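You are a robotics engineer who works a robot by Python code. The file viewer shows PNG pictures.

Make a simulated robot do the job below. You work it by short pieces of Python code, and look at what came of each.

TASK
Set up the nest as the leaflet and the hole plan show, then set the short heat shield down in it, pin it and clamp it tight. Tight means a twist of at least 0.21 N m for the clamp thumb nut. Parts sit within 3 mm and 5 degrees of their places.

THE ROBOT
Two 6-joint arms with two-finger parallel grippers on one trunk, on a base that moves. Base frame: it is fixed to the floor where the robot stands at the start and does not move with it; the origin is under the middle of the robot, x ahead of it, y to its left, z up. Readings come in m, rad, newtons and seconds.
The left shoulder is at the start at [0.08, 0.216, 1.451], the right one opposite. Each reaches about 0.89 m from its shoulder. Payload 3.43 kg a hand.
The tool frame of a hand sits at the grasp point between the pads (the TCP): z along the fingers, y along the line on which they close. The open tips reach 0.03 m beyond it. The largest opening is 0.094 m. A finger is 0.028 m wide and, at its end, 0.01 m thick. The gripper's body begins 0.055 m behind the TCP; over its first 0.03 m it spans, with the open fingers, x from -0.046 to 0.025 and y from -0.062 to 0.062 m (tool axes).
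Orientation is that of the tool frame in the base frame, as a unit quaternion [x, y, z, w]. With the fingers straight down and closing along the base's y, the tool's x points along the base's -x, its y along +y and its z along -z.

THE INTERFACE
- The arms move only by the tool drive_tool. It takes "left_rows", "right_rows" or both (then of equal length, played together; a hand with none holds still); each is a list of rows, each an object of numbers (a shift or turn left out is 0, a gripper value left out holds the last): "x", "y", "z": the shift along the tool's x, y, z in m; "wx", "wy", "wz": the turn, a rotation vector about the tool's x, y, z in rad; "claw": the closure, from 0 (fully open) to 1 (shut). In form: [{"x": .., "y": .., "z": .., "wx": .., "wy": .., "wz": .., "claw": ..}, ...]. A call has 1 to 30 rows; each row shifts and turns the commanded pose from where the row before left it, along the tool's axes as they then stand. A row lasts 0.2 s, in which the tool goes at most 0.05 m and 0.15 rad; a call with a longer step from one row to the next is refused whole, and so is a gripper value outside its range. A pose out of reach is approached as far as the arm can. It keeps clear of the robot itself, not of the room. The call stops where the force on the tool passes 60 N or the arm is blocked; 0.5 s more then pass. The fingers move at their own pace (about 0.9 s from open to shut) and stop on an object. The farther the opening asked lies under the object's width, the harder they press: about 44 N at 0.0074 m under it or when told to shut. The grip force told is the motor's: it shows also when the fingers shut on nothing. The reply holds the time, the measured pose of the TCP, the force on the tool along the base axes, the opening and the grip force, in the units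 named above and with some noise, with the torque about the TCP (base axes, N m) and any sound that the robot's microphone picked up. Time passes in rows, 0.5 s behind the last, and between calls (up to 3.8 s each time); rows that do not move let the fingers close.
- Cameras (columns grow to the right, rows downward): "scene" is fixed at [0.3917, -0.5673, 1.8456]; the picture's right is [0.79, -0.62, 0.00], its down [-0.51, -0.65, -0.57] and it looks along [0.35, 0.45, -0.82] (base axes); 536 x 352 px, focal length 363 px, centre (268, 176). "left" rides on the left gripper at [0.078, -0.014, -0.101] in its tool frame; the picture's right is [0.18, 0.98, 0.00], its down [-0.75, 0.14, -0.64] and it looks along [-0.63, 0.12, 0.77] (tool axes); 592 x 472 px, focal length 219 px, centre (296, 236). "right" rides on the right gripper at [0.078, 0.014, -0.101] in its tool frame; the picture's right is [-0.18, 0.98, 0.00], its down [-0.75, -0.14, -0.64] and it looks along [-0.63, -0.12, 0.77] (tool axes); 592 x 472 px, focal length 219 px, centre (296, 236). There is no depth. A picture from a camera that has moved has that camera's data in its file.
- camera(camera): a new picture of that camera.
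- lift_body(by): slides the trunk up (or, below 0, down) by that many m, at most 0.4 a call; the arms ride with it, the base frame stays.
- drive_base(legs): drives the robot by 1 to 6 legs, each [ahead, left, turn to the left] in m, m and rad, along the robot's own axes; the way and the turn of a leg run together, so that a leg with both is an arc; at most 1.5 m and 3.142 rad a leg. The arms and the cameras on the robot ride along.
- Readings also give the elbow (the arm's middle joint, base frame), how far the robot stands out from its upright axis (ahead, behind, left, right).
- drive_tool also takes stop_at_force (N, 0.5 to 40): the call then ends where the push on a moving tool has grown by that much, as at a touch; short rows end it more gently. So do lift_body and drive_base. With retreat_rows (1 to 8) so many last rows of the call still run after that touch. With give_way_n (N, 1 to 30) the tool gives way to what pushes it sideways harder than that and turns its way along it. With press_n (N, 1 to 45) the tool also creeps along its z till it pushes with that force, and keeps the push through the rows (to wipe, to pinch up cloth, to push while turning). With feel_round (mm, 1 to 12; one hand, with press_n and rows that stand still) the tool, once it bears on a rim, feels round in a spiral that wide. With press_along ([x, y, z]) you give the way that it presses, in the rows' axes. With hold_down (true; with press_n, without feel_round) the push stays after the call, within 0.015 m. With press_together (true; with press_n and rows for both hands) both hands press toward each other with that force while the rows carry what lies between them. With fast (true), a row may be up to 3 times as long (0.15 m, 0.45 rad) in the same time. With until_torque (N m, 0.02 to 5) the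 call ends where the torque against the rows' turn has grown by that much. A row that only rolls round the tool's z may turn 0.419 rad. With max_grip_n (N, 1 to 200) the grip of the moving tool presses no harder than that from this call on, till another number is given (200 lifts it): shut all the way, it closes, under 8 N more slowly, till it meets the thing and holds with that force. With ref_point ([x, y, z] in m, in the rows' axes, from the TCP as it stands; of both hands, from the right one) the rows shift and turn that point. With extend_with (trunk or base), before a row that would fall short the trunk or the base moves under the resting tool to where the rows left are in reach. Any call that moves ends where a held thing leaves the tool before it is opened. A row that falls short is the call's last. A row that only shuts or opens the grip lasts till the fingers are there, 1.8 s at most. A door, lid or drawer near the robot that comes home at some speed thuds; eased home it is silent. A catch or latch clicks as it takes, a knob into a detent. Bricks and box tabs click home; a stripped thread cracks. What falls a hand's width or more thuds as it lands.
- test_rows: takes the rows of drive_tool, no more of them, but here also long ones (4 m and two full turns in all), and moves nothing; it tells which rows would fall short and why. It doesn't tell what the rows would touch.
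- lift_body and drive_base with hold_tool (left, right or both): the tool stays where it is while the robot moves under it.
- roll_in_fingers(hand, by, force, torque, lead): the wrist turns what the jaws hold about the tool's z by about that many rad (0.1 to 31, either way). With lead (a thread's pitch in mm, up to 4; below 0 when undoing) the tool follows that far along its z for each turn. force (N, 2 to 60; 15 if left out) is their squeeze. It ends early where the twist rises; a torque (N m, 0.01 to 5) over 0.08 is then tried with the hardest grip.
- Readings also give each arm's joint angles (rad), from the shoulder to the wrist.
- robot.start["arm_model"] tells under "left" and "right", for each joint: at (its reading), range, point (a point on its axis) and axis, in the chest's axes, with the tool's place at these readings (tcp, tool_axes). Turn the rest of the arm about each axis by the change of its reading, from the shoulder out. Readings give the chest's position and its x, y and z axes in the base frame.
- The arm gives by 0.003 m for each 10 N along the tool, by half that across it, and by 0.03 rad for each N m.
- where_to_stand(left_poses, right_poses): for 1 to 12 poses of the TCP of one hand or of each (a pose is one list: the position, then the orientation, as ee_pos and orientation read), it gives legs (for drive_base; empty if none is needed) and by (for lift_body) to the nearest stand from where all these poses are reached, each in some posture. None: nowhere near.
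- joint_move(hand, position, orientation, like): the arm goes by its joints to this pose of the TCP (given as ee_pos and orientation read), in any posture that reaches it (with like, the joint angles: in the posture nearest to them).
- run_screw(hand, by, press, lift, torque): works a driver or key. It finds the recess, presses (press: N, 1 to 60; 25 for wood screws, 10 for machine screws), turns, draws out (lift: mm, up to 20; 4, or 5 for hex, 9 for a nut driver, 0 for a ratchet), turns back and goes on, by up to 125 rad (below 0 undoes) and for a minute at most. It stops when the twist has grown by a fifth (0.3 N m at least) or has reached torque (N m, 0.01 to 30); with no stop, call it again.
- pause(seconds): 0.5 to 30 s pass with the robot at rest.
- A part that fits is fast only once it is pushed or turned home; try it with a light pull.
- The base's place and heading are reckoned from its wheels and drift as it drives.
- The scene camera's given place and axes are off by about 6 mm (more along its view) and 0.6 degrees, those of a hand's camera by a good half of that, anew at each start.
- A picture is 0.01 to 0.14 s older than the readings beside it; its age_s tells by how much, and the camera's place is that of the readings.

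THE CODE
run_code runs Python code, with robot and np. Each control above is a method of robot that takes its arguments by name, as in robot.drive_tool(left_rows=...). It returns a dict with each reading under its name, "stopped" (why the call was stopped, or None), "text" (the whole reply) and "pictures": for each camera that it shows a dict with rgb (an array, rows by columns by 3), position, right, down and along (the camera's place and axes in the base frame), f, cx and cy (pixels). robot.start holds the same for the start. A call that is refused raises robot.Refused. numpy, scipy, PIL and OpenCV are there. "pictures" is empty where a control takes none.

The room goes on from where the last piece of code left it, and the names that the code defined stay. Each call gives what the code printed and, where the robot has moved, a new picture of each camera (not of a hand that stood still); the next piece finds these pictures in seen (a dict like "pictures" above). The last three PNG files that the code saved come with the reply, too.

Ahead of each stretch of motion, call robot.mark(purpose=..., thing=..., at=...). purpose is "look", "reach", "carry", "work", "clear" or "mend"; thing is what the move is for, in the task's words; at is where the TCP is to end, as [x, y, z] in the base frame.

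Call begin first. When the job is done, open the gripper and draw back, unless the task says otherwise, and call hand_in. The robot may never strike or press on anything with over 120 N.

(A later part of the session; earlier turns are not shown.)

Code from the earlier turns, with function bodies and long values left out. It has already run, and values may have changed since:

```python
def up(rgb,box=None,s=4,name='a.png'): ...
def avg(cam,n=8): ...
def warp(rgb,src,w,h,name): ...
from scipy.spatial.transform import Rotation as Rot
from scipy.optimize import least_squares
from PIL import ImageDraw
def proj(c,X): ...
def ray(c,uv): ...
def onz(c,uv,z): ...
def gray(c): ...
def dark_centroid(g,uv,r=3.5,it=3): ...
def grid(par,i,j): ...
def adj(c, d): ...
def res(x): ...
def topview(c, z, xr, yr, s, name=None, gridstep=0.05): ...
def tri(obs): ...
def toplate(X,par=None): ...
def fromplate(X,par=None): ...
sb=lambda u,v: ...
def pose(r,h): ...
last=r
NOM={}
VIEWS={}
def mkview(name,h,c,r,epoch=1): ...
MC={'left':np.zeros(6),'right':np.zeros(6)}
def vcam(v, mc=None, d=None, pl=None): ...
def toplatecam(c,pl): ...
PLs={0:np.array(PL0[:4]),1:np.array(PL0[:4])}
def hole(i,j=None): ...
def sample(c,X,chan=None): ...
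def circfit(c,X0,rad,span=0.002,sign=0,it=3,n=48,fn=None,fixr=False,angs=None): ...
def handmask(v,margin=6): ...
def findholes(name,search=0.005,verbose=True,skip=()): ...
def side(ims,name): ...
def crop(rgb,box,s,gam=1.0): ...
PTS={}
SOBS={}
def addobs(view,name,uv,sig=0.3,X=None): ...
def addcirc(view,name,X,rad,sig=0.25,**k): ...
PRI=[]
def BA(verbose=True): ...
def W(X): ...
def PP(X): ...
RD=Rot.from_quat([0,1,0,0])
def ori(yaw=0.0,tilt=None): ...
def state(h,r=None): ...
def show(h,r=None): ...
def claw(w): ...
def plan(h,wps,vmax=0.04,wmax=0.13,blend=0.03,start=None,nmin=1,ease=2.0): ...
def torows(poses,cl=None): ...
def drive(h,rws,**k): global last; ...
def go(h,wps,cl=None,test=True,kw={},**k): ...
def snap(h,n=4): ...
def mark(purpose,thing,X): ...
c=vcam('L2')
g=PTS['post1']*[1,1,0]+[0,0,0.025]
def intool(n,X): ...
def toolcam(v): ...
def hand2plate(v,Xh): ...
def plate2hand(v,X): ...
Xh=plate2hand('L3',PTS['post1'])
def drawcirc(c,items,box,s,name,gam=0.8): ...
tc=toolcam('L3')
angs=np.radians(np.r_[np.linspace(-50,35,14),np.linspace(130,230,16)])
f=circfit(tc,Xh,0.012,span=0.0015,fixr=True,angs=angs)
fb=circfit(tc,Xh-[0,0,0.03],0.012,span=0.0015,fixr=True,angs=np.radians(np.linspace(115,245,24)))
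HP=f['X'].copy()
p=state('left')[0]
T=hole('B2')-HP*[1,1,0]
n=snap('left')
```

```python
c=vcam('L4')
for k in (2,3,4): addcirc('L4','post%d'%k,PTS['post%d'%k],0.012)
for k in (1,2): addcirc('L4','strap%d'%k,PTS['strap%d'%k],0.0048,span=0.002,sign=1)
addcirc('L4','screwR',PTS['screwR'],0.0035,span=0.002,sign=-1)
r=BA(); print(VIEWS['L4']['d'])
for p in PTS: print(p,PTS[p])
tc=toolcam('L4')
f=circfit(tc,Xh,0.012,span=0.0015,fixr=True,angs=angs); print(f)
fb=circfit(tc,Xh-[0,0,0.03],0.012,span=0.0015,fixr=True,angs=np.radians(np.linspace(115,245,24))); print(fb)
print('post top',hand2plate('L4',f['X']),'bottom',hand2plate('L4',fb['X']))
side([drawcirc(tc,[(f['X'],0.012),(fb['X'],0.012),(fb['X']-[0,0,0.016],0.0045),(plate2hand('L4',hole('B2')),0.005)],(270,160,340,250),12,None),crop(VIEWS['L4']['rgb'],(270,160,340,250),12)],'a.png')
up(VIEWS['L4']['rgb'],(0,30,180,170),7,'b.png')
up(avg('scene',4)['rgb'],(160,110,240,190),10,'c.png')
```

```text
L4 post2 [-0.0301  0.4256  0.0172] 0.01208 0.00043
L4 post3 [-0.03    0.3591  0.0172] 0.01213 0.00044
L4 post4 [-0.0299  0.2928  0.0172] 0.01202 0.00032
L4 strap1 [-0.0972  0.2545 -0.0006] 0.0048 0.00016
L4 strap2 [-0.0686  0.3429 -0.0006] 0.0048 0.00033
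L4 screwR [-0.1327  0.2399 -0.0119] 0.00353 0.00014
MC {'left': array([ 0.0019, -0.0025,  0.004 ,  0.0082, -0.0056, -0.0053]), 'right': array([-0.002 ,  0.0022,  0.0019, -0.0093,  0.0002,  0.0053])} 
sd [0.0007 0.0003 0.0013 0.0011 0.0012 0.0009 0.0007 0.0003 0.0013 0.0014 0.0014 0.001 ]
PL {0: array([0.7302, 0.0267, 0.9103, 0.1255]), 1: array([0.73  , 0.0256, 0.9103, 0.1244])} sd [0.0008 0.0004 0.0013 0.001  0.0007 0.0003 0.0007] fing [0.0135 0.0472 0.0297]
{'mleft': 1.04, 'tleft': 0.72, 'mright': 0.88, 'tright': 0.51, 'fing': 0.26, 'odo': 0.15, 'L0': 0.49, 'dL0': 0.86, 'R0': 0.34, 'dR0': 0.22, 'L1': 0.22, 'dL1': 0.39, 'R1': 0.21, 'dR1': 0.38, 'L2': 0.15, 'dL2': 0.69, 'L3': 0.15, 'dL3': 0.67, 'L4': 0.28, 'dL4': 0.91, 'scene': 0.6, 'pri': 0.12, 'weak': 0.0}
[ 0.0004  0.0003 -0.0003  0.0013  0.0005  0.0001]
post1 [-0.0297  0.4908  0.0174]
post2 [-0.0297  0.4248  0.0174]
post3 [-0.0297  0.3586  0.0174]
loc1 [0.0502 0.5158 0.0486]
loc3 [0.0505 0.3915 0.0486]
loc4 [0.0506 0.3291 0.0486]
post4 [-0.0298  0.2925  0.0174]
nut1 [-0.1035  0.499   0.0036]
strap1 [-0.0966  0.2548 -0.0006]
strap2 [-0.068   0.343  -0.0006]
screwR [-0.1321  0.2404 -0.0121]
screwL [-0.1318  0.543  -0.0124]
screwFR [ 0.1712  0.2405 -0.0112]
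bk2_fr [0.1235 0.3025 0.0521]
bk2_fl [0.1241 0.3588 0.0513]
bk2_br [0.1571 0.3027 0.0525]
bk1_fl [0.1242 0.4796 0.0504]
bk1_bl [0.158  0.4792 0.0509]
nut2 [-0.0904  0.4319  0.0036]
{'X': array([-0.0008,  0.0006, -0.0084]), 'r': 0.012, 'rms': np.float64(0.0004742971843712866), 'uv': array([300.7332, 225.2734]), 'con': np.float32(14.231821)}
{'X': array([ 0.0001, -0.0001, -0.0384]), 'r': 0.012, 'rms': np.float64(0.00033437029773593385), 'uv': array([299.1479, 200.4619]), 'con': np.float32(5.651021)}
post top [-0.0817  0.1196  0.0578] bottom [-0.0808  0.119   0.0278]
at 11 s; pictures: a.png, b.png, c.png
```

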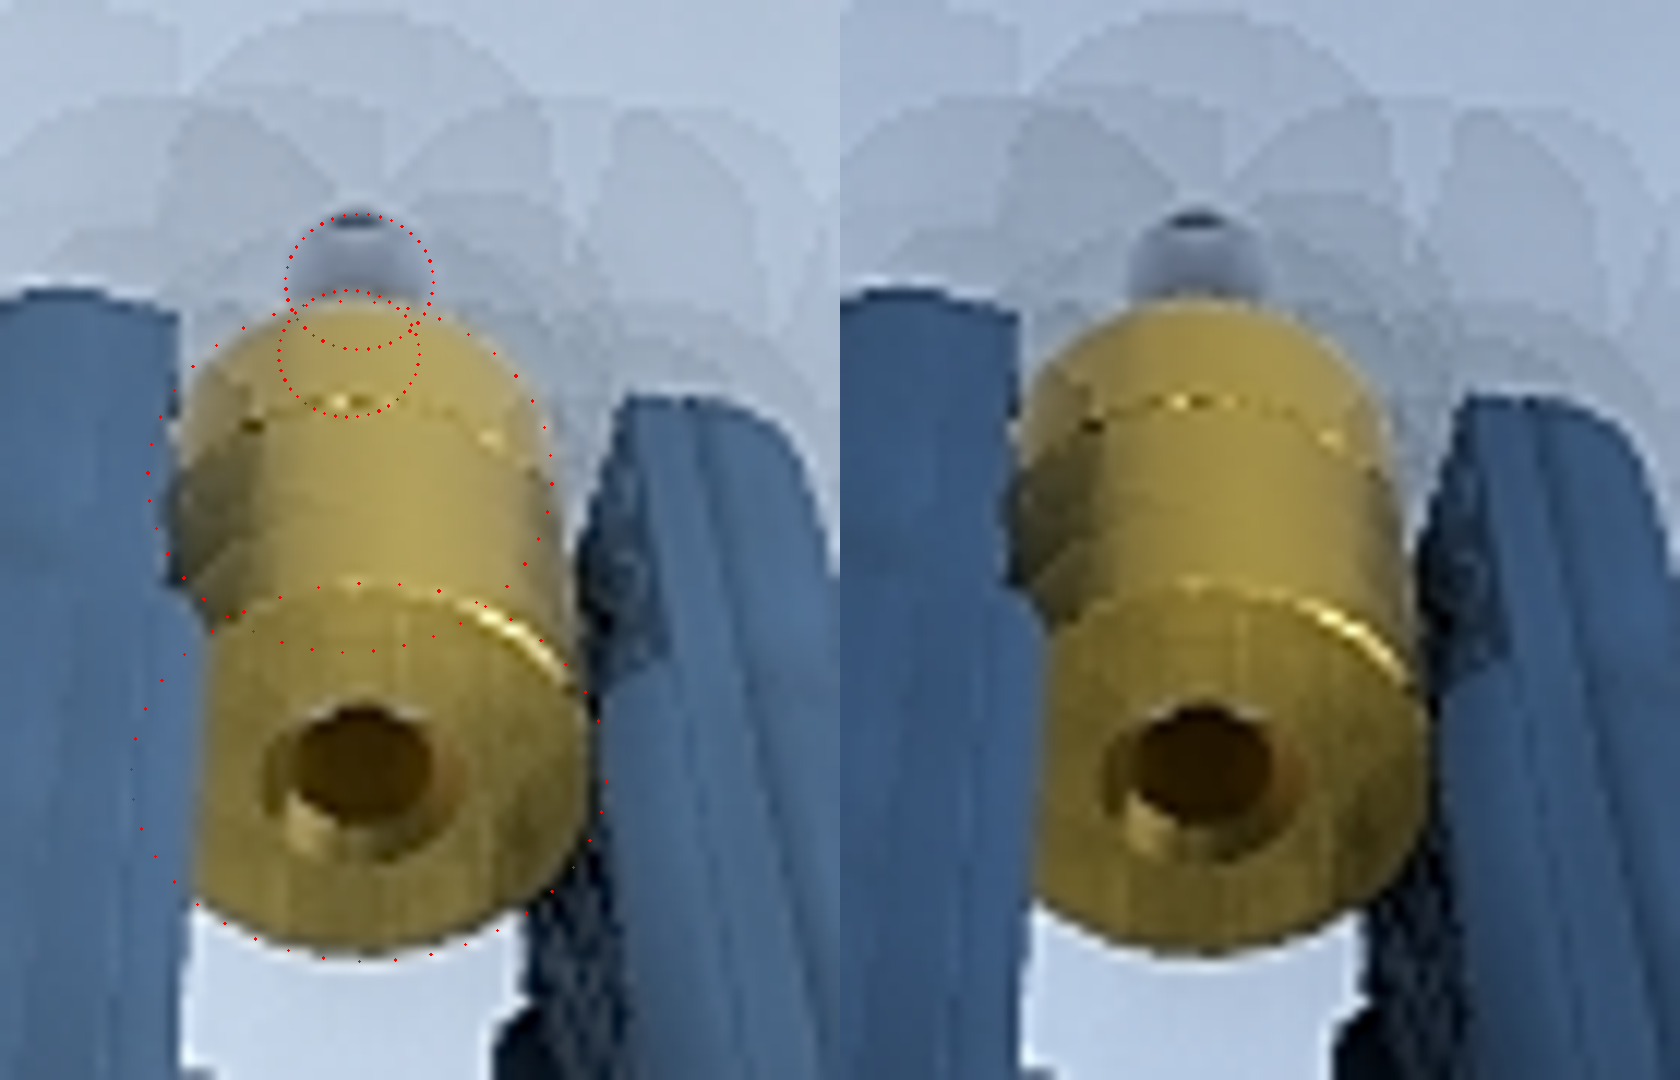

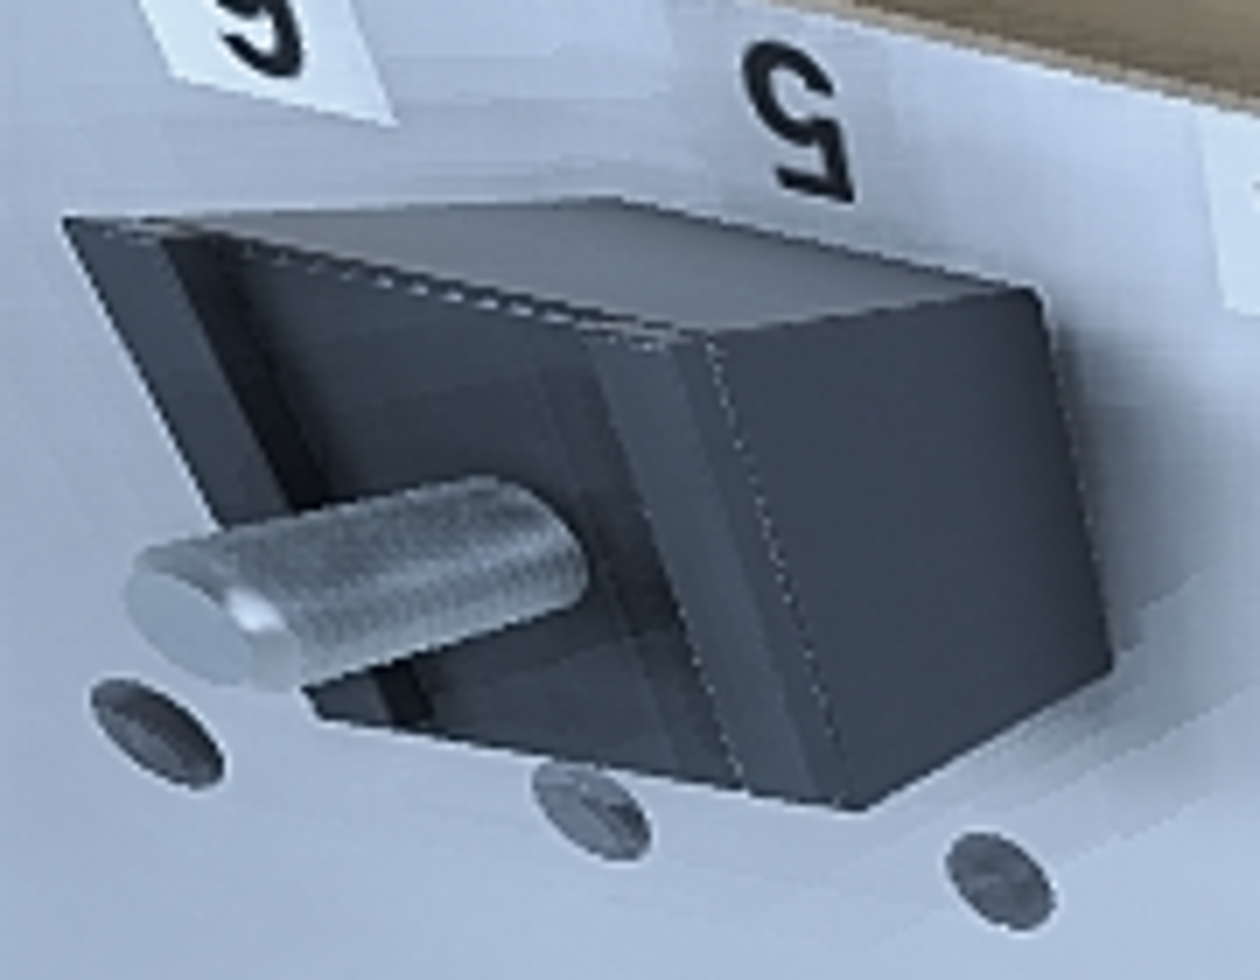

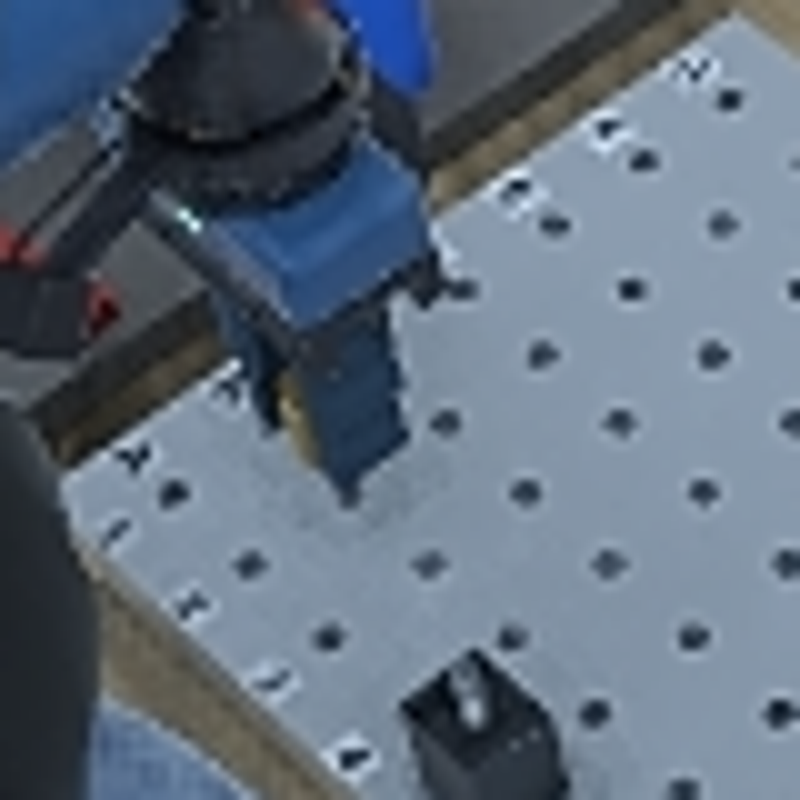

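```python
def rel(h,steps,cl=None,rot=None):
    # steps: plate-frame shifts; returns rows (orientation kept)
    Rr=pose(last,h)[1]; Z=Rot.from_euler('z',PLs[1][3]); out=[]
    for i,s in enumerate(steps):
        t=Rr.inv().apply(Z.apply(np.asarray(s[:3],float))); row=dict(zip('xyz',[round(float(a),6) for a in t]))
        if len(s)>3:
            w=Rr.inv().apply(Z.apply(np.asarray(s[3:6],float))); row.update(dict(zip(['wx','wy','wz'],[round(float(a),6) for a in w]))); Rr=Rr*Rot.from_rotvec(w)
        if cl is not None:
            c=cl[i] if isinstance(cl,(list,tuple)) else cl
            if c is not None: row['claw']=float(c)
        out.append(row)
    return out
mark('work','rest post',hole('B2')+[0,0,0.038])
r=drive('left',rel('left',[(0.001,0.0007,-0.004)]+[(0,0,-0.005)]*5+[(0,0,0)]*2),stop_at_force=10)
```

```text
left t=13.2 p [-0.0793  0.1201  0.038 ] yaw -0.0043 tilt [ 0.006  -0.0004] F [-1.5  3.2  6.9] T [ 0.05  0.1  -0.04] w 0.0231 g 43.9 chestz 1.4866 stop: None
    ["left joints allow a turn about the tool's z of: [3.142, -2.793]"]
at 13 s; pictures: scene, left
```

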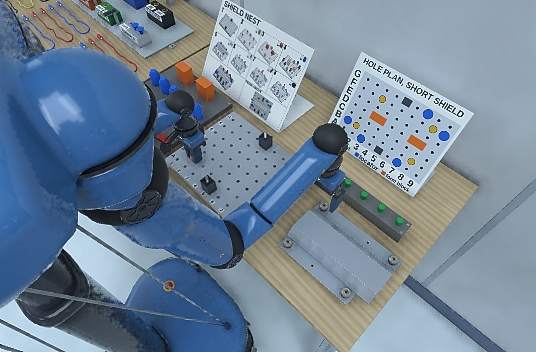

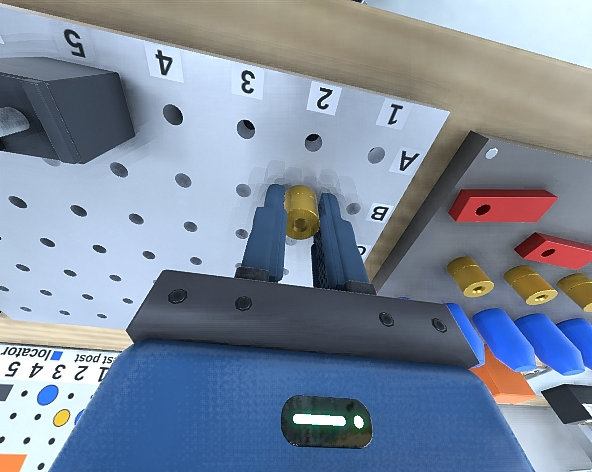

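```python
n=snap('left'); o=findholes(n,0.004)
for k in (3,4): addcirc(n,'post%d'%k,PTS['post%d'%k],0.012)
for k in (1,2): addcirc(n,'strap%d'%k,PTS['strap%d'%k],0.0048,span=0.002,sign=1)
addcirc(n,'screwR',PTS['screwR'],0.0035,span=0.002,sign=-1)
r=BA(); print(VIEWS[n]['d'])
tc=toolcam(n)
f=circfit(tc,Xh,0.012,span=0.0015,fixr=True,angs=angs); print(f)
fb=circfit(tc,Xh-[0,0,0.03],0.012,span=0.0015,fixr=True,angs=np.radians(np.linspace(115,245,24))); print(fb)
print('post top',hand2plate(n,f['X']),'bottom',hand2plate(n,fb['X']))
c=vcam(n)
side([drawcirc(c,[(hole('B2'),0.012),(hole('B2')+[0,0,0.03],0.012)],(270,160,340,250),12,None),crop(VIEWS[n]['rgb'],(270,160,340,250),12)],'a.png')
```

```text
L5 25 holes; mean off [-0.0004  0.0014  0.    ] r 0.005069884734163461
L5 post3 [-0.0301  0.3572  0.0174] 0.01194 0.00039
L5 post4 [-0.0304  0.2917  0.0174] 0.01201 0.00029
L5 strap1 [-0.0964  0.2548 -0.0006] 0.00466 0.00015
L5 strap2 [-0.068   0.3421 -0.0006] 0.00472 0.00027
L5 screwR [-0.1316  0.2406 -0.0121] 0.00349 0.00014
MC {'left': array([ 0.0025, -0.0028,  0.0033,  0.0073, -0.006 , -0.0058]), 'right': array([-0.0016,  0.0024,  0.0013, -0.009 ,  0.0003,  0.0054])} 
sd [0.0007 0.0002 0.0013 0.0008 0.0009 0.0008 0.0007 0.0003 0.0012 0.0014 0.0014 0.001 ]
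PL {0: array([0.7299, 0.027 , 0.9107, 0.1254]), 1: array([0.7297, 0.0258, 0.9107, 0.1243])} sd [0.0008 0.0004 0.0013 0.001  0.0007 0.0002 0.0006] fing [0.0136 0.0474 0.0298]
{'mleft': 1.02, 'tleft': 0.72, 'mright': 0.83, 'tright': 0.49, 'fing': 0.41, 'odo': 0.15, 'L0': 0.46, 'dL0': 0.73, 'R0': 0.34, 'dR0': 0.24, 'L1': 0.22, 'dL1': 0.39, 'R1': 0.22, 'dR1': 0.32, 'L2': 0.14, 'dL2': 0.7, 'L3': 0.14, 'dL3': 0.65, 'L4': 0.27, 'dL4': 1.49, 'L5': 0.23, 'dL5': 1.01, 'scene': 0.6, 'pri': 0.12, 'weak': 0.0}
[-0.0002 -0.0006  0.0004  0.0002 -0.0003  0.0004]
{'X': array([-0.0007,  0.0008, -0.0084]), 'r': 0.012, 'rms': np.float64(0.0004780092718776822), 'uv': array([300.993 , 225.3317]), 'con': np.float32(10.898643)}
{'X': array([-0.0002,  0.0002, -0.0384]), 'r': 0.012, 'rms': np.float64(0.00021193832979828512), 'uv': array([299.6493, 200.2694]), 'con': np.float32(3.66904)}
post top [-0.0801  0.1201  0.0296] bottom [-0.0795  0.1197 -0.0004]
at 13 s; pictures: a.png
```

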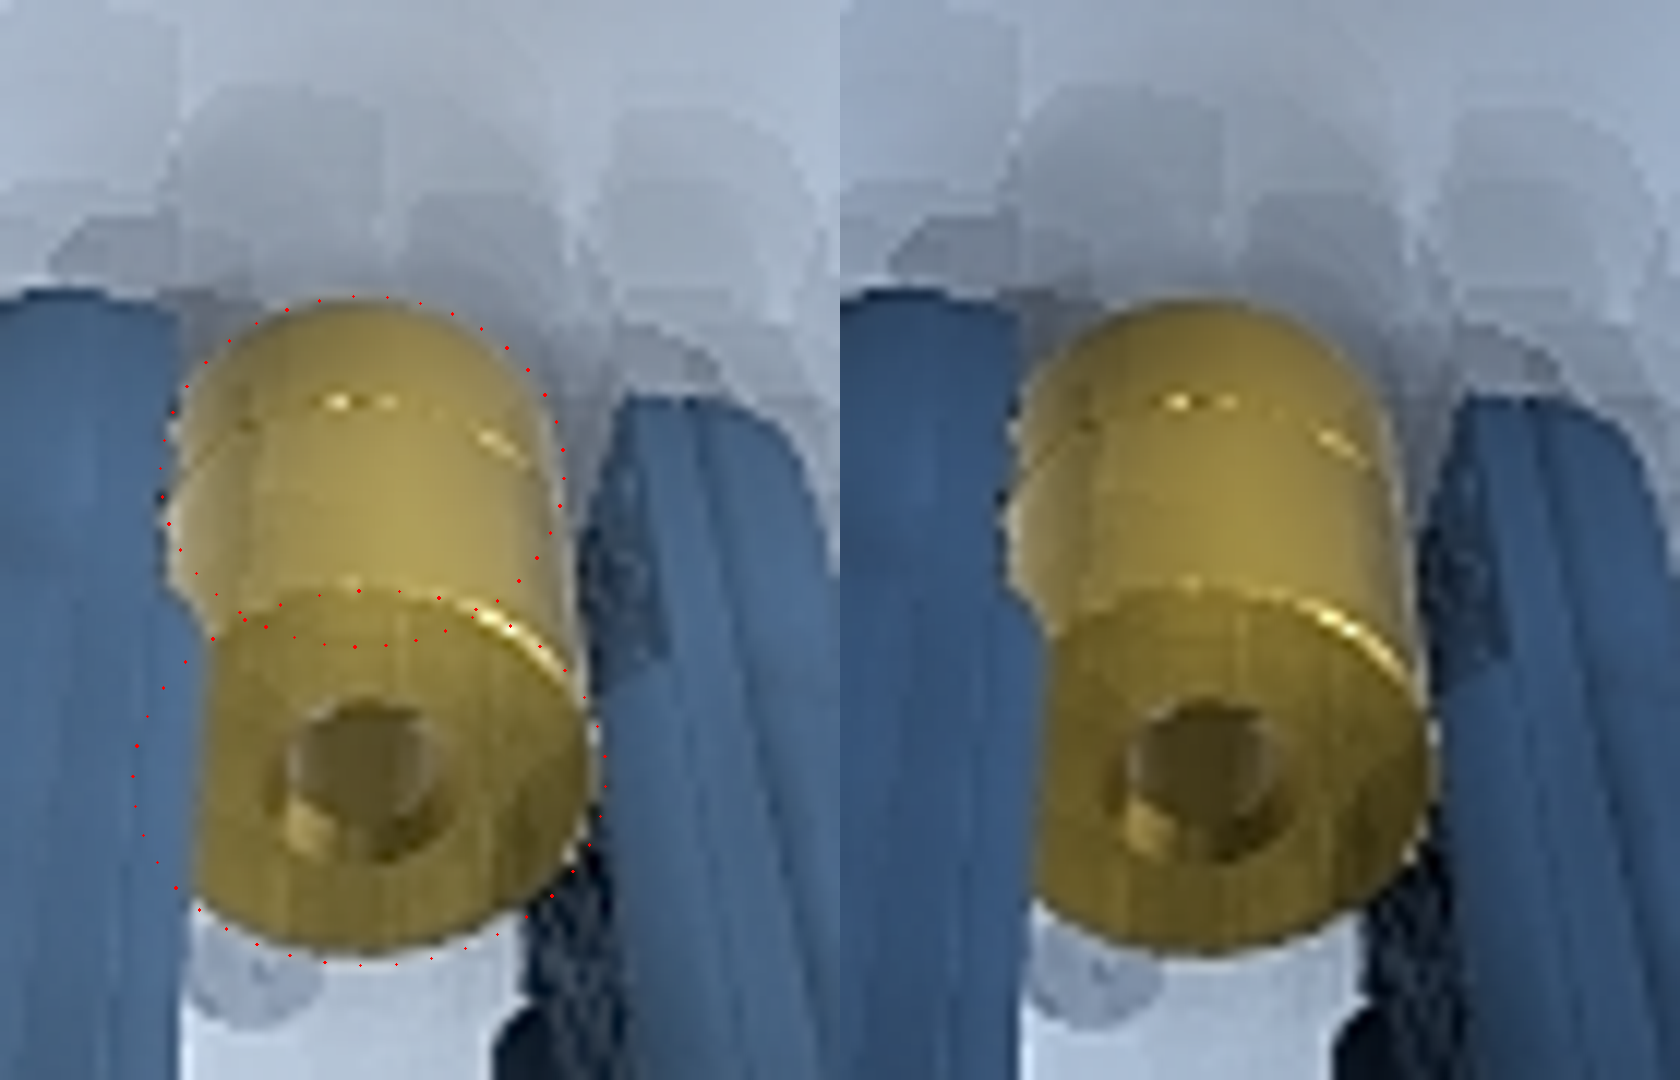

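```python
LOG=[]
def drive(h,rws,**k):
    global last
    b=pose(last,h); r=robot.drive_tool(**{h+'_rows':rws},**k); last=r; show(h)
    p,Rr=b
    for w in rws:
        p=p+Rr.apply([w.get(a,0) for a in 'xyz']); Rr=Rr*Rot.from_rotvec([w.get(a,0) for a in('wx','wy','wz')])
    q,Q=pose(r,h); Z=Rot.from_euler('z',-PLs[1][3]); LOG.append((h,Z.apply(q-p),Z.apply((Q*Rr.inv()).as_rotvec()),r['stopped']))
    print('    meas-plan',LOG[-1][1],LOG[-1][2]); return r
def show(h,r=None):
    r=last if r is None else r
    p,y,t=state(h,r); Z=Rot.from_euler('z',-PLs[1][3])
    print(h,'t=%.1f'%r['clock'],'p',p,'yaw %.4f'%y,'tilt',t[:2],'F',np.round(Z.apply(r[h+'_contact_force']),1),'T',np.round(Z.apply(r[h+'_wrist_torque']),2),'w',r[h+'_grip_width'],'g',r[h+'_grasp_force'],'chestz',r['chest position'][2],'stop:',r['stopped'])
    std=('clock','left_','right_','trunk travel','robot x','stands out','chest ','left joints allow','right joints allow')
    ex=[l for l in r['text'].split('\n') if not l.startswith(std)]
    if ex: print('   ',ex)
def release(h,w,thing):
    p=state(h)[0]; mark('clear',thing,p+[0,0,0.04]); return drive(h,[{'claw':claw(w)}])
def pick(h,wps,thing,w,**k):
    mark('reach',thing,wps[-1][0]); go(h,wps,cl=claw(w),**k); return drive(h,[{'claw':1.0}])
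def heldpost(n,z):
    tc=toolcam(n); X=np.array([0,0,z])
    fb=circfit(tc,X-[0,0,0.03],0.012,span=0.003,fixr=True,angs=np.radians(np.linspace(115,245,24)))
    f=circfit(tc,np.r_[fb['X'][:2],z],0.012,span=0.0015,fixr=True,angs=angs)
    print('held top',f['X'],round(f['rms'],5),'bottom',fb['X'],round(fb['rms'],5))
    drawcirc(tc,[(f['X'],0.012),(fb['X'],0.012)],(270,170,340,250),8,'a.png')
    return fb['X']
release('left',0.042,'rest post')
p=state('left')[0]; g=PTS['post2']*[1,1,0]+[0,0,0.025]
pick('left',[(p+[0,0,0.045],None,0.02),(g+[0,0,0.052],None,0.022),(g,ori(0))],'rest post',0.042)
n=snap('left')
for k in (3,): addcirc(n,'post%d'%k,PTS['post%d'%k],0.012)
for k in (1,2): addcirc(n,'nut%d'%k,PTS['nut%d'%k],0.0061,span=0.001,sign=-1)
addcirc(n,'post4',PTS['post4'],0.012);addcirc(n,'strap2',PTS['strap2'],0.0048,span=0.002,sign=1)
r=BA(False); Xh=plate2hand(n,PTS['post2']); print(n,VIEWS[n]['d'],Xh); HB=heldpost(n,Xh[2])
```

```text
left t=14.7 p [-0.0781  0.1197  0.0376] yaw -0.0062 tilt [ 0.004  -0.0003] F [-0.6 -1.4  0.3] T [-0.03  0.03  0.01] w 0.0423 g 0.1 chestz 1.4868 stop: None
    meas-plan [ 0.001  -0.0001  0.    ] [-0.002   0.0001 -0.002 ]
left t=18.1 p [-0.0307  0.4245  0.0222] yaw 0.0018 tilt [-0.0021 -0.0019] F [-0.2 -0.1  0.5] T [0.02 0.02 0.01] w 0.0423 g 0.1 chestz 1.4868 stop: None
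    meas-plan [-0.0009 -0.     -0.0028] [-0.0021 -0.0019  0.0018]
left t=19.2 p [-0.0306  0.4244  0.0223] yaw 0.0098 tilt [ 0.0019 -0.0021] F [-0.2 -0.8  1.3] T [-0.02 -0.01  0.  ] w 0.0235 g 44.2 chestz 1.4868 stop: None
    meas-plan [ 0.0001 -0.0001  0.0001] [ 0.004  -0.0002  0.008 ]
L6 post3 [-0.0282  0.3584  0.0175] 0.01194 0.00017
L6 nut1 [-0.1021  0.4984  0.0039] 0.00606 0.0001
L6 nut2 [-0.0889  0.4313  0.0039] 0.0061 9e-05
L6 post4 [-0.0281  0.2925  0.0175] 0.01194 0.00018
L6 strap2 [-0.0663  0.3427 -0.0005] 0.00488 0.00013
L6 [-0.0015 -0.0001  0.0001 -0.      0.0001 -0.0008] [ 0.0024  0.0001 -0.0048]
held top [ 0.0024  0.0004 -0.0048] 0.00056 bottom [ 0.003   0.0003 -0.0348] 0.00061
at 19 s; pictures: scene, left, a.png
```

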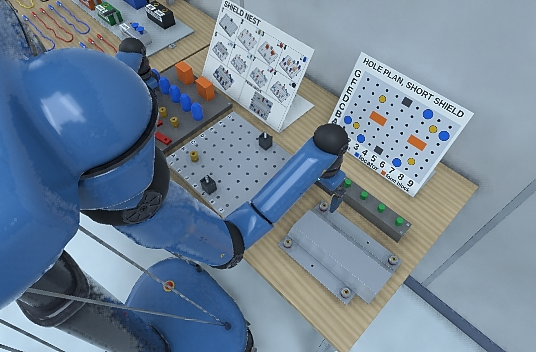

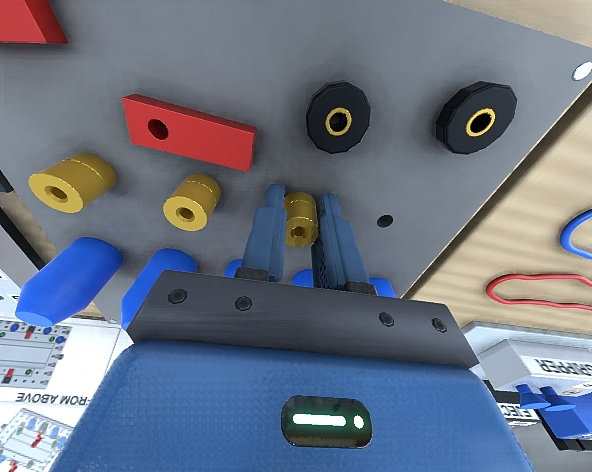

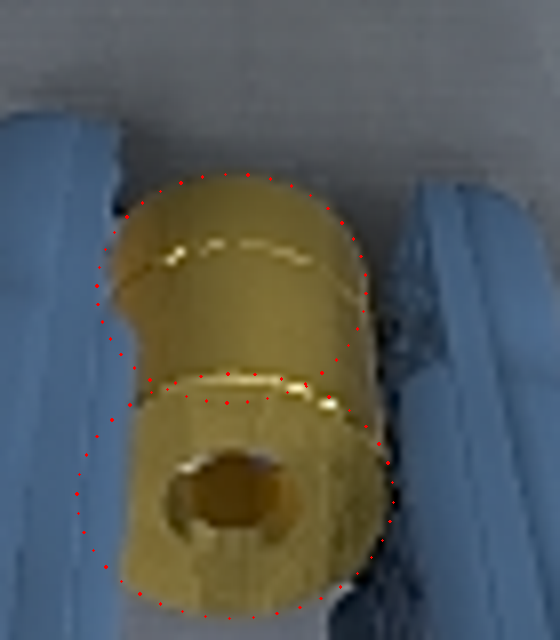

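```python
def refit(name,sig_p=0.001,sig_r=0.003):
    # pose-only fit of one view to its observations
    v=VIEWS[name]; X=np.array([hole(*k[1:]) if k[0]=='h' else PTS[k[1]] for k,_,_ in v['obs']]); UV=np.array([a[1] for a in v['obs']]); sg=np.array([a[2] for a in v['obs']])
    r=least_squares(lambda d:np.r_[((proj(vcam(v,d=d),X)-UV)/sg[:,None]).ravel(),d/np.array([sig_p]*3+[sig_r]*3)],v['d'],loss='soft_l1',f_scale=2,x_scale=0.001)
    v['d']=r.x; print(name,'refit',len(X),r.x,'rms',round(float(np.sqrt(np.mean(r.fun[:-6]**2))),2))
PLACED={}
def lookplate(h,skip=()):
    n=snap(h); sk=list(PLACED)+list(skip); findholes(n,0.005,False,skip=sk); refit(n); return n
def tilt_of(n):
    v=VIEWS[n]; Q=Rot.from_euler('z',-PLs[1][3])*Rot.from_rotvec(v['d'][3:])*v['R']*RD.inv(); M=Q.as_matrix(); yaw=np.arctan2(M[1,0],M[0,0])
    return yaw,(Q*Rot.from_euler('z',-yaw)).as_rotvec()
def insert(h,n,HBv,target,thing,over=0.0012,first=0.004,force=10,fixtilt=True,dyaw=0.0,step=0.005):
    b=hand2plate(n,HBv); d=target-b; yaw,t=tilt_of(n); print('bottom at',b,'delta',d,'tilt',t,'yaw',yaw)
    rot=np.r_[-t[:2]*fixtilt,dyaw]
    lever=Rot.from_euler('z',yaw).apply(HBv); d=d-np.cross(rot,lever)
    depth=-d[2]+over-first; m=int(np.ceil(depth/step))
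    mark('work',thing,state(h)[0]+d)
    return drive(h,rel(h,[(d[0],d[1],-first,*rot)]+[(0,0,-depth/m)]*m+[(0,0,0)]*2),stop_at_force=force)
PLACED['B2']='post'
HB=np.array([0.0027,0.0003,-0.0348])
mark('carry','rest post',hole('F3')-HB)
p=state('left')[0]; T=hole('F3')-HB
go('left',[(p+[0,0,0.08],None,0.045),(T+[0,0,0.066],None,0.03),(T+[0,0,0.024],ori(0))],vmax=0.042)
n=lookplate('left'); hb=heldpost(n,HB[2]+0.03); print(hand2plate(n,HB)-hole('F3'))
```

```text
left t=22.7 p [0.0727 0.0801 0.0596] yaw 0.0001 tilt [-0.0079  0.0025] F [-1.5  0.8 -0.6] T [-0.02 -0.01  0.01] w 0.0235 g 43.8 chestz 1.4867 stop: None
    meas-plan [-0.0046  0.0004  0.0008] [-0.0079  0.0025  0.0001]
L7 refit 23 [ 0.0009 -0.0003  0.0008  0.0006  0.0008  0.0002] rms 0.18
held top [ 0.0026  0.0005 -0.0048] 0.00049 bottom [ 0.0029 -0.0005 -0.0348] 0.00114
[-0.0039 -0.0003  0.0256]
at 23 s; pictures: scene, left, a.png
```

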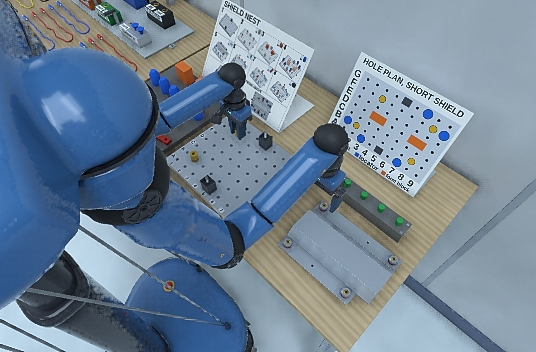

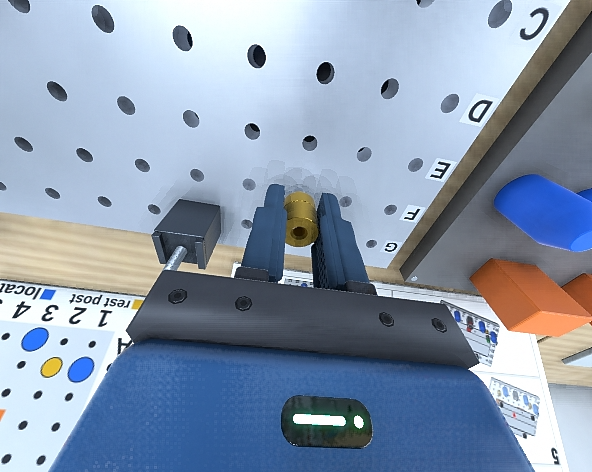

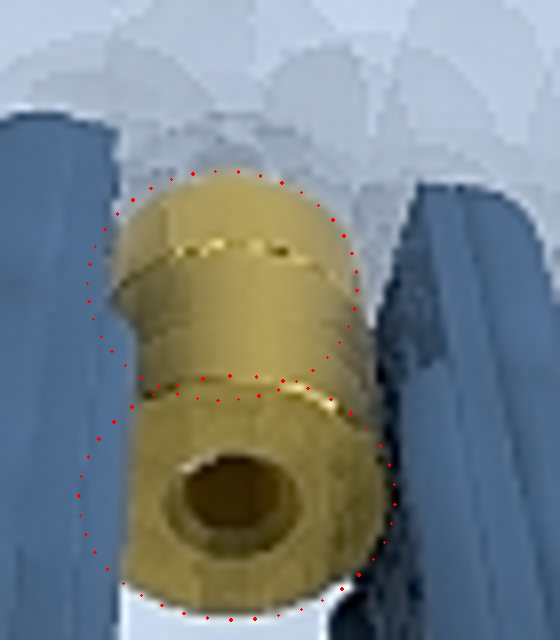

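```python
r=insert('left',n,HB,hole('F3'),'rest post',first=0.003)
n=lookplate('left',['F3']); hb=heldpost(n,HB[2]+0.03); print(hand2plate(n,HB)-hole('F3'))
```

```text
bottom at [0.0761 0.0797 0.0256] delta [ 0.0039  0.0003 -0.0256] tilt [-0.0092  0.004   0.    ] yaw 0.0005683590641071939
left t=24.4 p [0.0778 0.0798 0.0343] yaw 0.0001 tilt [-0.0024 -0.0059] F [1.  1.4 1.4] T [ 0.06 -0.01  0.03] w 0.0235 g 43.7 chestz 1.4867 stop: None
    meas-plan [ 0.0013 -0.0003  0.0015] [-0.0037 -0.0044 -0.    ]
L8 refit 20 [-0.0004 -0.0003  0.0003  0.0017  0.0028 -0.0005] rms 0.21
held top [ 0.0024  0.0003 -0.0048] 0.0006 bottom [ 0.0032  0.0002 -0.0348] 0.00057
[ 0.0002 -0.0002 -0.0002]
at 24 s; pictures: scene, left, a.png
```

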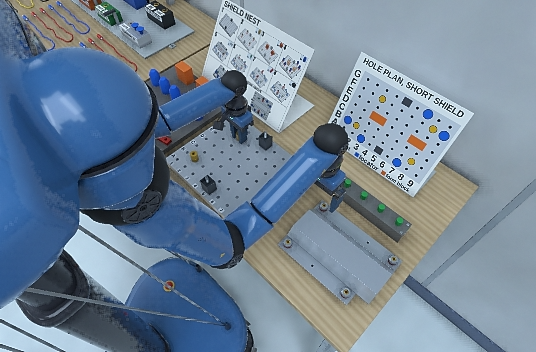

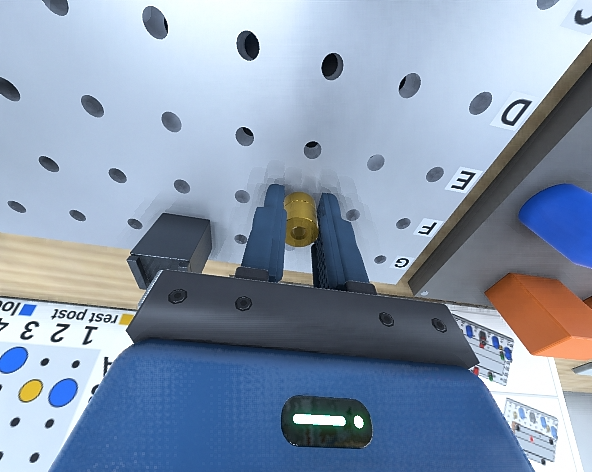

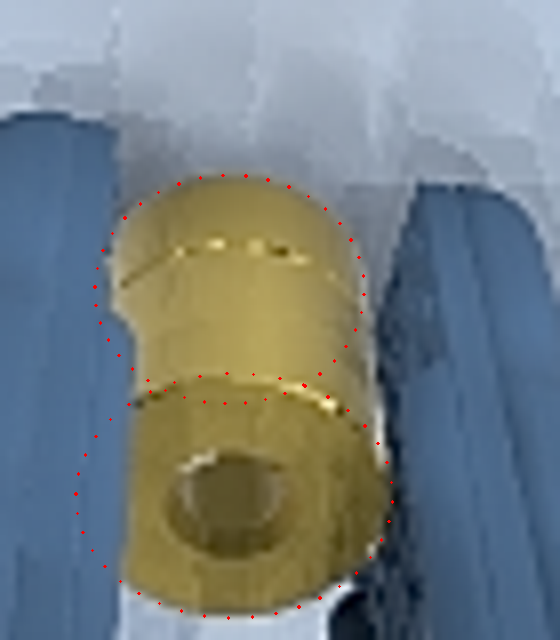

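```python
PLACED['F3']='post'
CMD={h:pose(last,h) for h in ('left','right')}
def drive(h,rws,**k):
    global last
    b=pose(last,h); r=robot.drive_tool(**{h+'_rows':rws},**k); last=r; show(h)
    q,Q=pose(r,h); Z=Rot.from_euler('z',-PLs[1][3]); o=[]
    for p,Rr in (b,CMD[h]):
        for w in rws:
            p=p+Rr.apply([w.get(a,0) for a in 'xyz']); Rr=Rr*Rot.from_rotvec([w.get(a,0) for a in('wx','wy','wz')])
        o.append(np.round(1000*np.r_[Z.apply(q-p),Z.apply((Q*Rr.inv()).as_rotvec())],1))
    CMD[h]=(p,Rr) if not r['stopped'] else (q,Q)
    LOG.append((h,o[0],o[1],r['stopped'])); print('    meas-plan',o[0],' meas-cmd',o[1]); return r
def looktray(h,skip=()):
    n=snap(h); c=vcam(n)
    for nm,rad,kw in [('post3',0.012,{}),('post4',0.012,{}),('nut1',0.0061,dict(span=0.0018,sign=-1)),('nut2',0.0061,dict(span=0.0018,sign=-1)),('strap1',0.0048,dict(span=0.0025,sign=1)),('strap2',0.0048,dict(span=0.0025,sign=1)),('screwL',0.0035,dict(span=0.0025,sign=-1)),('screwR',0.0035,dict(span=0.0025,sign=-1))]:
        if nm in skip or nm in GONE: continue
        if (PTS[nm]-c['position'])@c['along']<0.03: continue
        uv=proj(c,PTS[nm])
        if not(15<uv[0]<577 and 15<uv[1]<270): continue
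        f=circfit(c,PTS[nm],rad,**kw)
        if f and f['rms']<0.0004 and abs(f['r']-rad)<0.0005: addobs(n,nm,f['uv'],0.25)
    findholes(n,0.004,False,skip=list(PLACED)); refit(n); return n
GONE={'post1','post2'}
release('left',0.042,'rest post')
p=state('left')[0]; g=PTS['post3']*[1,1,0]+[0,0,0.025]
pick('left',[(p+[0,0,0.062],None,0.035),(g+[0,0,0.066],None,0.035),(g,ori(0))],'rest post',0.042,vmax=0.042)
GONE.add('post3'); n=looktray('left'); Xh=plate2hand(n,PTS['post3']); print(Xh); hb=heldpost(n,Xh[2])
```

```text
left t=25.2 p [0.0776 0.0794 0.0326] yaw 0.0001 tilt [-0.0002 -0.004 ] F [1.2 0.1 0.4] T [-0.02 -0.01  0.04] w 0.0427 g 0.3 chestz 1.4866 stop: None
    meas-plan [-0.1 -0.4 -1.7  2.1  1.9  0. ]  meas-cmd [-0.1 -0.4 -1.7  2.1  1.9  0. ]
left t=28.4 p [-0.0295  0.3612  0.0272] yaw -0.0039 tilt [ 0.002  -0.0001] F [-0.2 -0.2  0.3] T [ 0.01  0.02 -0.01] w 0.0427 g 0.1 chestz 1.4867 stop: None
    meas-plan [ 0.3  2.8  2.2  2.  -0.1 -3.9]  meas-cmd [ 0.1  2.4  1.3  4.1  1.7 -3.9]
left t=29.6 p [-0.0289  0.3598  0.0261] yaw -0.0039 tilt [0. 0.] F [ 0.1 -1.4 -0.5] T [-0.09  0.01  0.02] w 0.0233 g 44.1 chestz 1.4859 stop: None
    meas-plan [ 0.6 -1.4 -1.1 -2.   0.1  0. ]  meas-cmd [ 0.8  1.   0.2  2.1  1.9 -3.9]
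L9 refit 8 [-0.0005 -0.0004  0.0002 -0.0015  0.0011 -0.0006] rms 0.52
[-0.0004 -0.001  -0.0088]
held top [-0.0003  0.0003 -0.0088] 0.00052 bottom [ 0.0003  0.0002 -0.0388] 0.00082
at 30 s; pictures: scene, left, a.png
```

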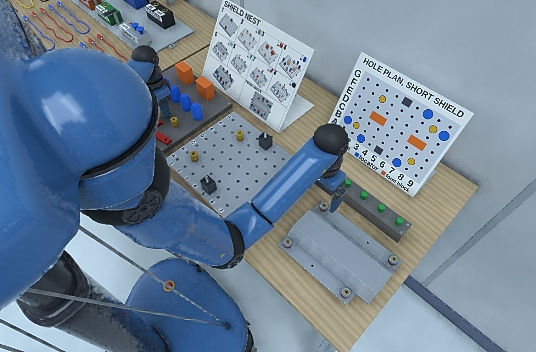

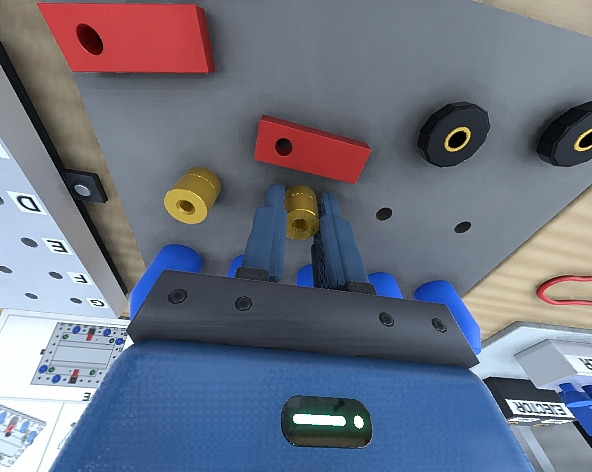

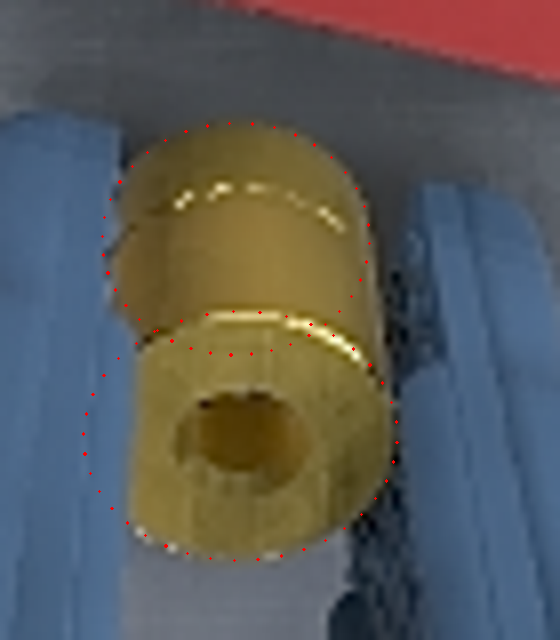

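```python
HB=np.array([0.0,0.0002,-0.0388])
mark('carry','rest post',hole('B8')-HB)
p=state('left')[0]; T=hole('B8')-HB
go('left',[(p+[0,0,0.075],None,0.045),(T+[0.008,0,0.062],None,0.03),(T+[0,0,0.024],ori(0))],vmax=0.045)
n=lookplate('left'); hb=heldpost(n,HB[2]+0.03); print(hand2plate(n,HB)-hole('B8'))
```

```text
left t=33.5 p [-0.0815 -0.1183  0.0639] yaw -0.0039 tilt [ 0.004  -0.0003] F [ 0.2 -0.6 -1.7] T [-0.01 -0.02  0.  ] w 0.0233 g 44.3 chestz 1.486 stop: None
    meas-plan [-1.5  1.8  1.1  4.  -0.2 -3.9]  meas-cmd [-2.5  3.   0.4  6.1  1.6 -7.8]
L10 refit 24 [ 0.0001 -0.0017 -0.001   0.0005  0.0013  0.0012] rms 0.29
held top [-0.0002  0.0008 -0.0088] 0.00048 bottom [ 0.0001 -0.0007 -0.0388] 0.00099
[-0.0016  0.0003  0.0241]
at 34 s; pictures: scene, left, a.png
```

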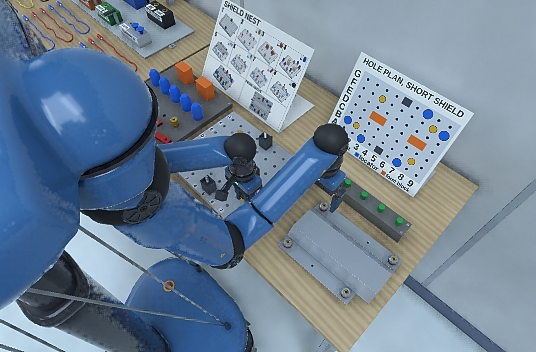

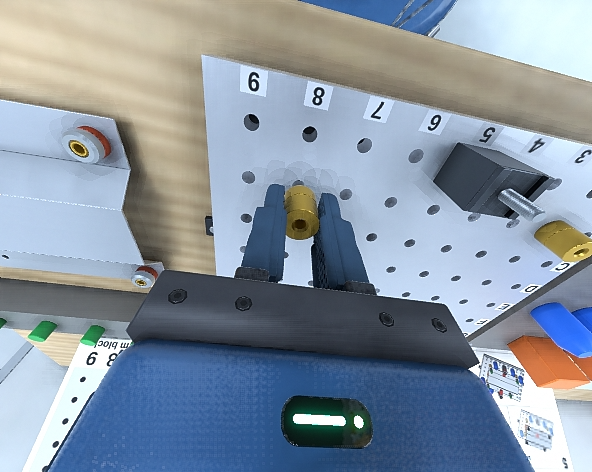

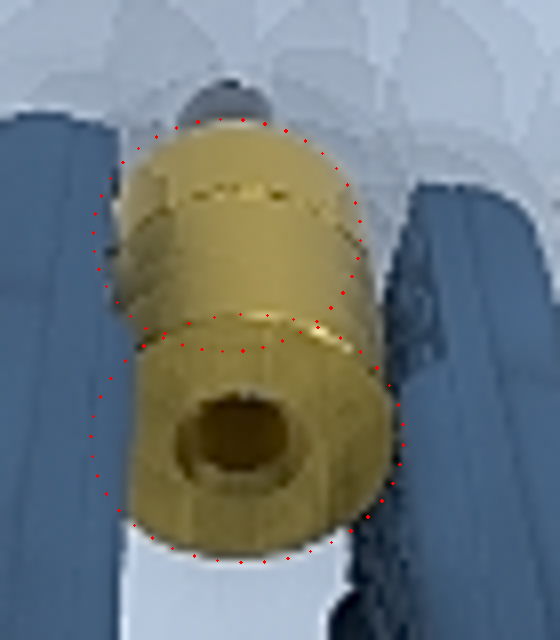

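```python
nB8=n
r=insert('left',n,HB,hole('B8'),'rest post',first=0.003)
n=lookplate('left',['B8']); hb=heldpost(n,HB[2]+0.03); print(hand2plate(n,HB)-hole('B8'))
up(VIEWS[nB8]['rgb'],(0,80,220,360),5,'b.png')
```

```text
bottom at [-0.0816 -0.1197  0.0241] delta [ 0.0016 -0.0003 -0.0241] tilt [ 0.0033  0.0021 -0.    ] yaw -0.0004865388954554171
left t=35.3 p [-0.0793 -0.119   0.0383] yaw -0.0039 tilt [ 0.004  -0.0003] F [-0.8  0.1  2.5] T [ 0.04  0.01 -0.03] w 0.0233 g 43.7 chestz 1.486 stop: None
    meas-plan [ 0.6 -0.5 -0.3  3.3  2.1  0. ]  meas-cmd [-1.9  2.7  0.   9.4  3.7 -7.8]
L11 refit 21 [ 0.     -0.0013  0.0002  0.0006  0.0015  0.0007] rms 0.33
held top [-0.0002  0.0006 -0.0088] 0.00051 bottom [ 0.0003 -0.     -0.0388] 0.00082
[ 0.0005  0.     -0.0003]
at 35 s; pictures: scene, left, a.png, b.png
```

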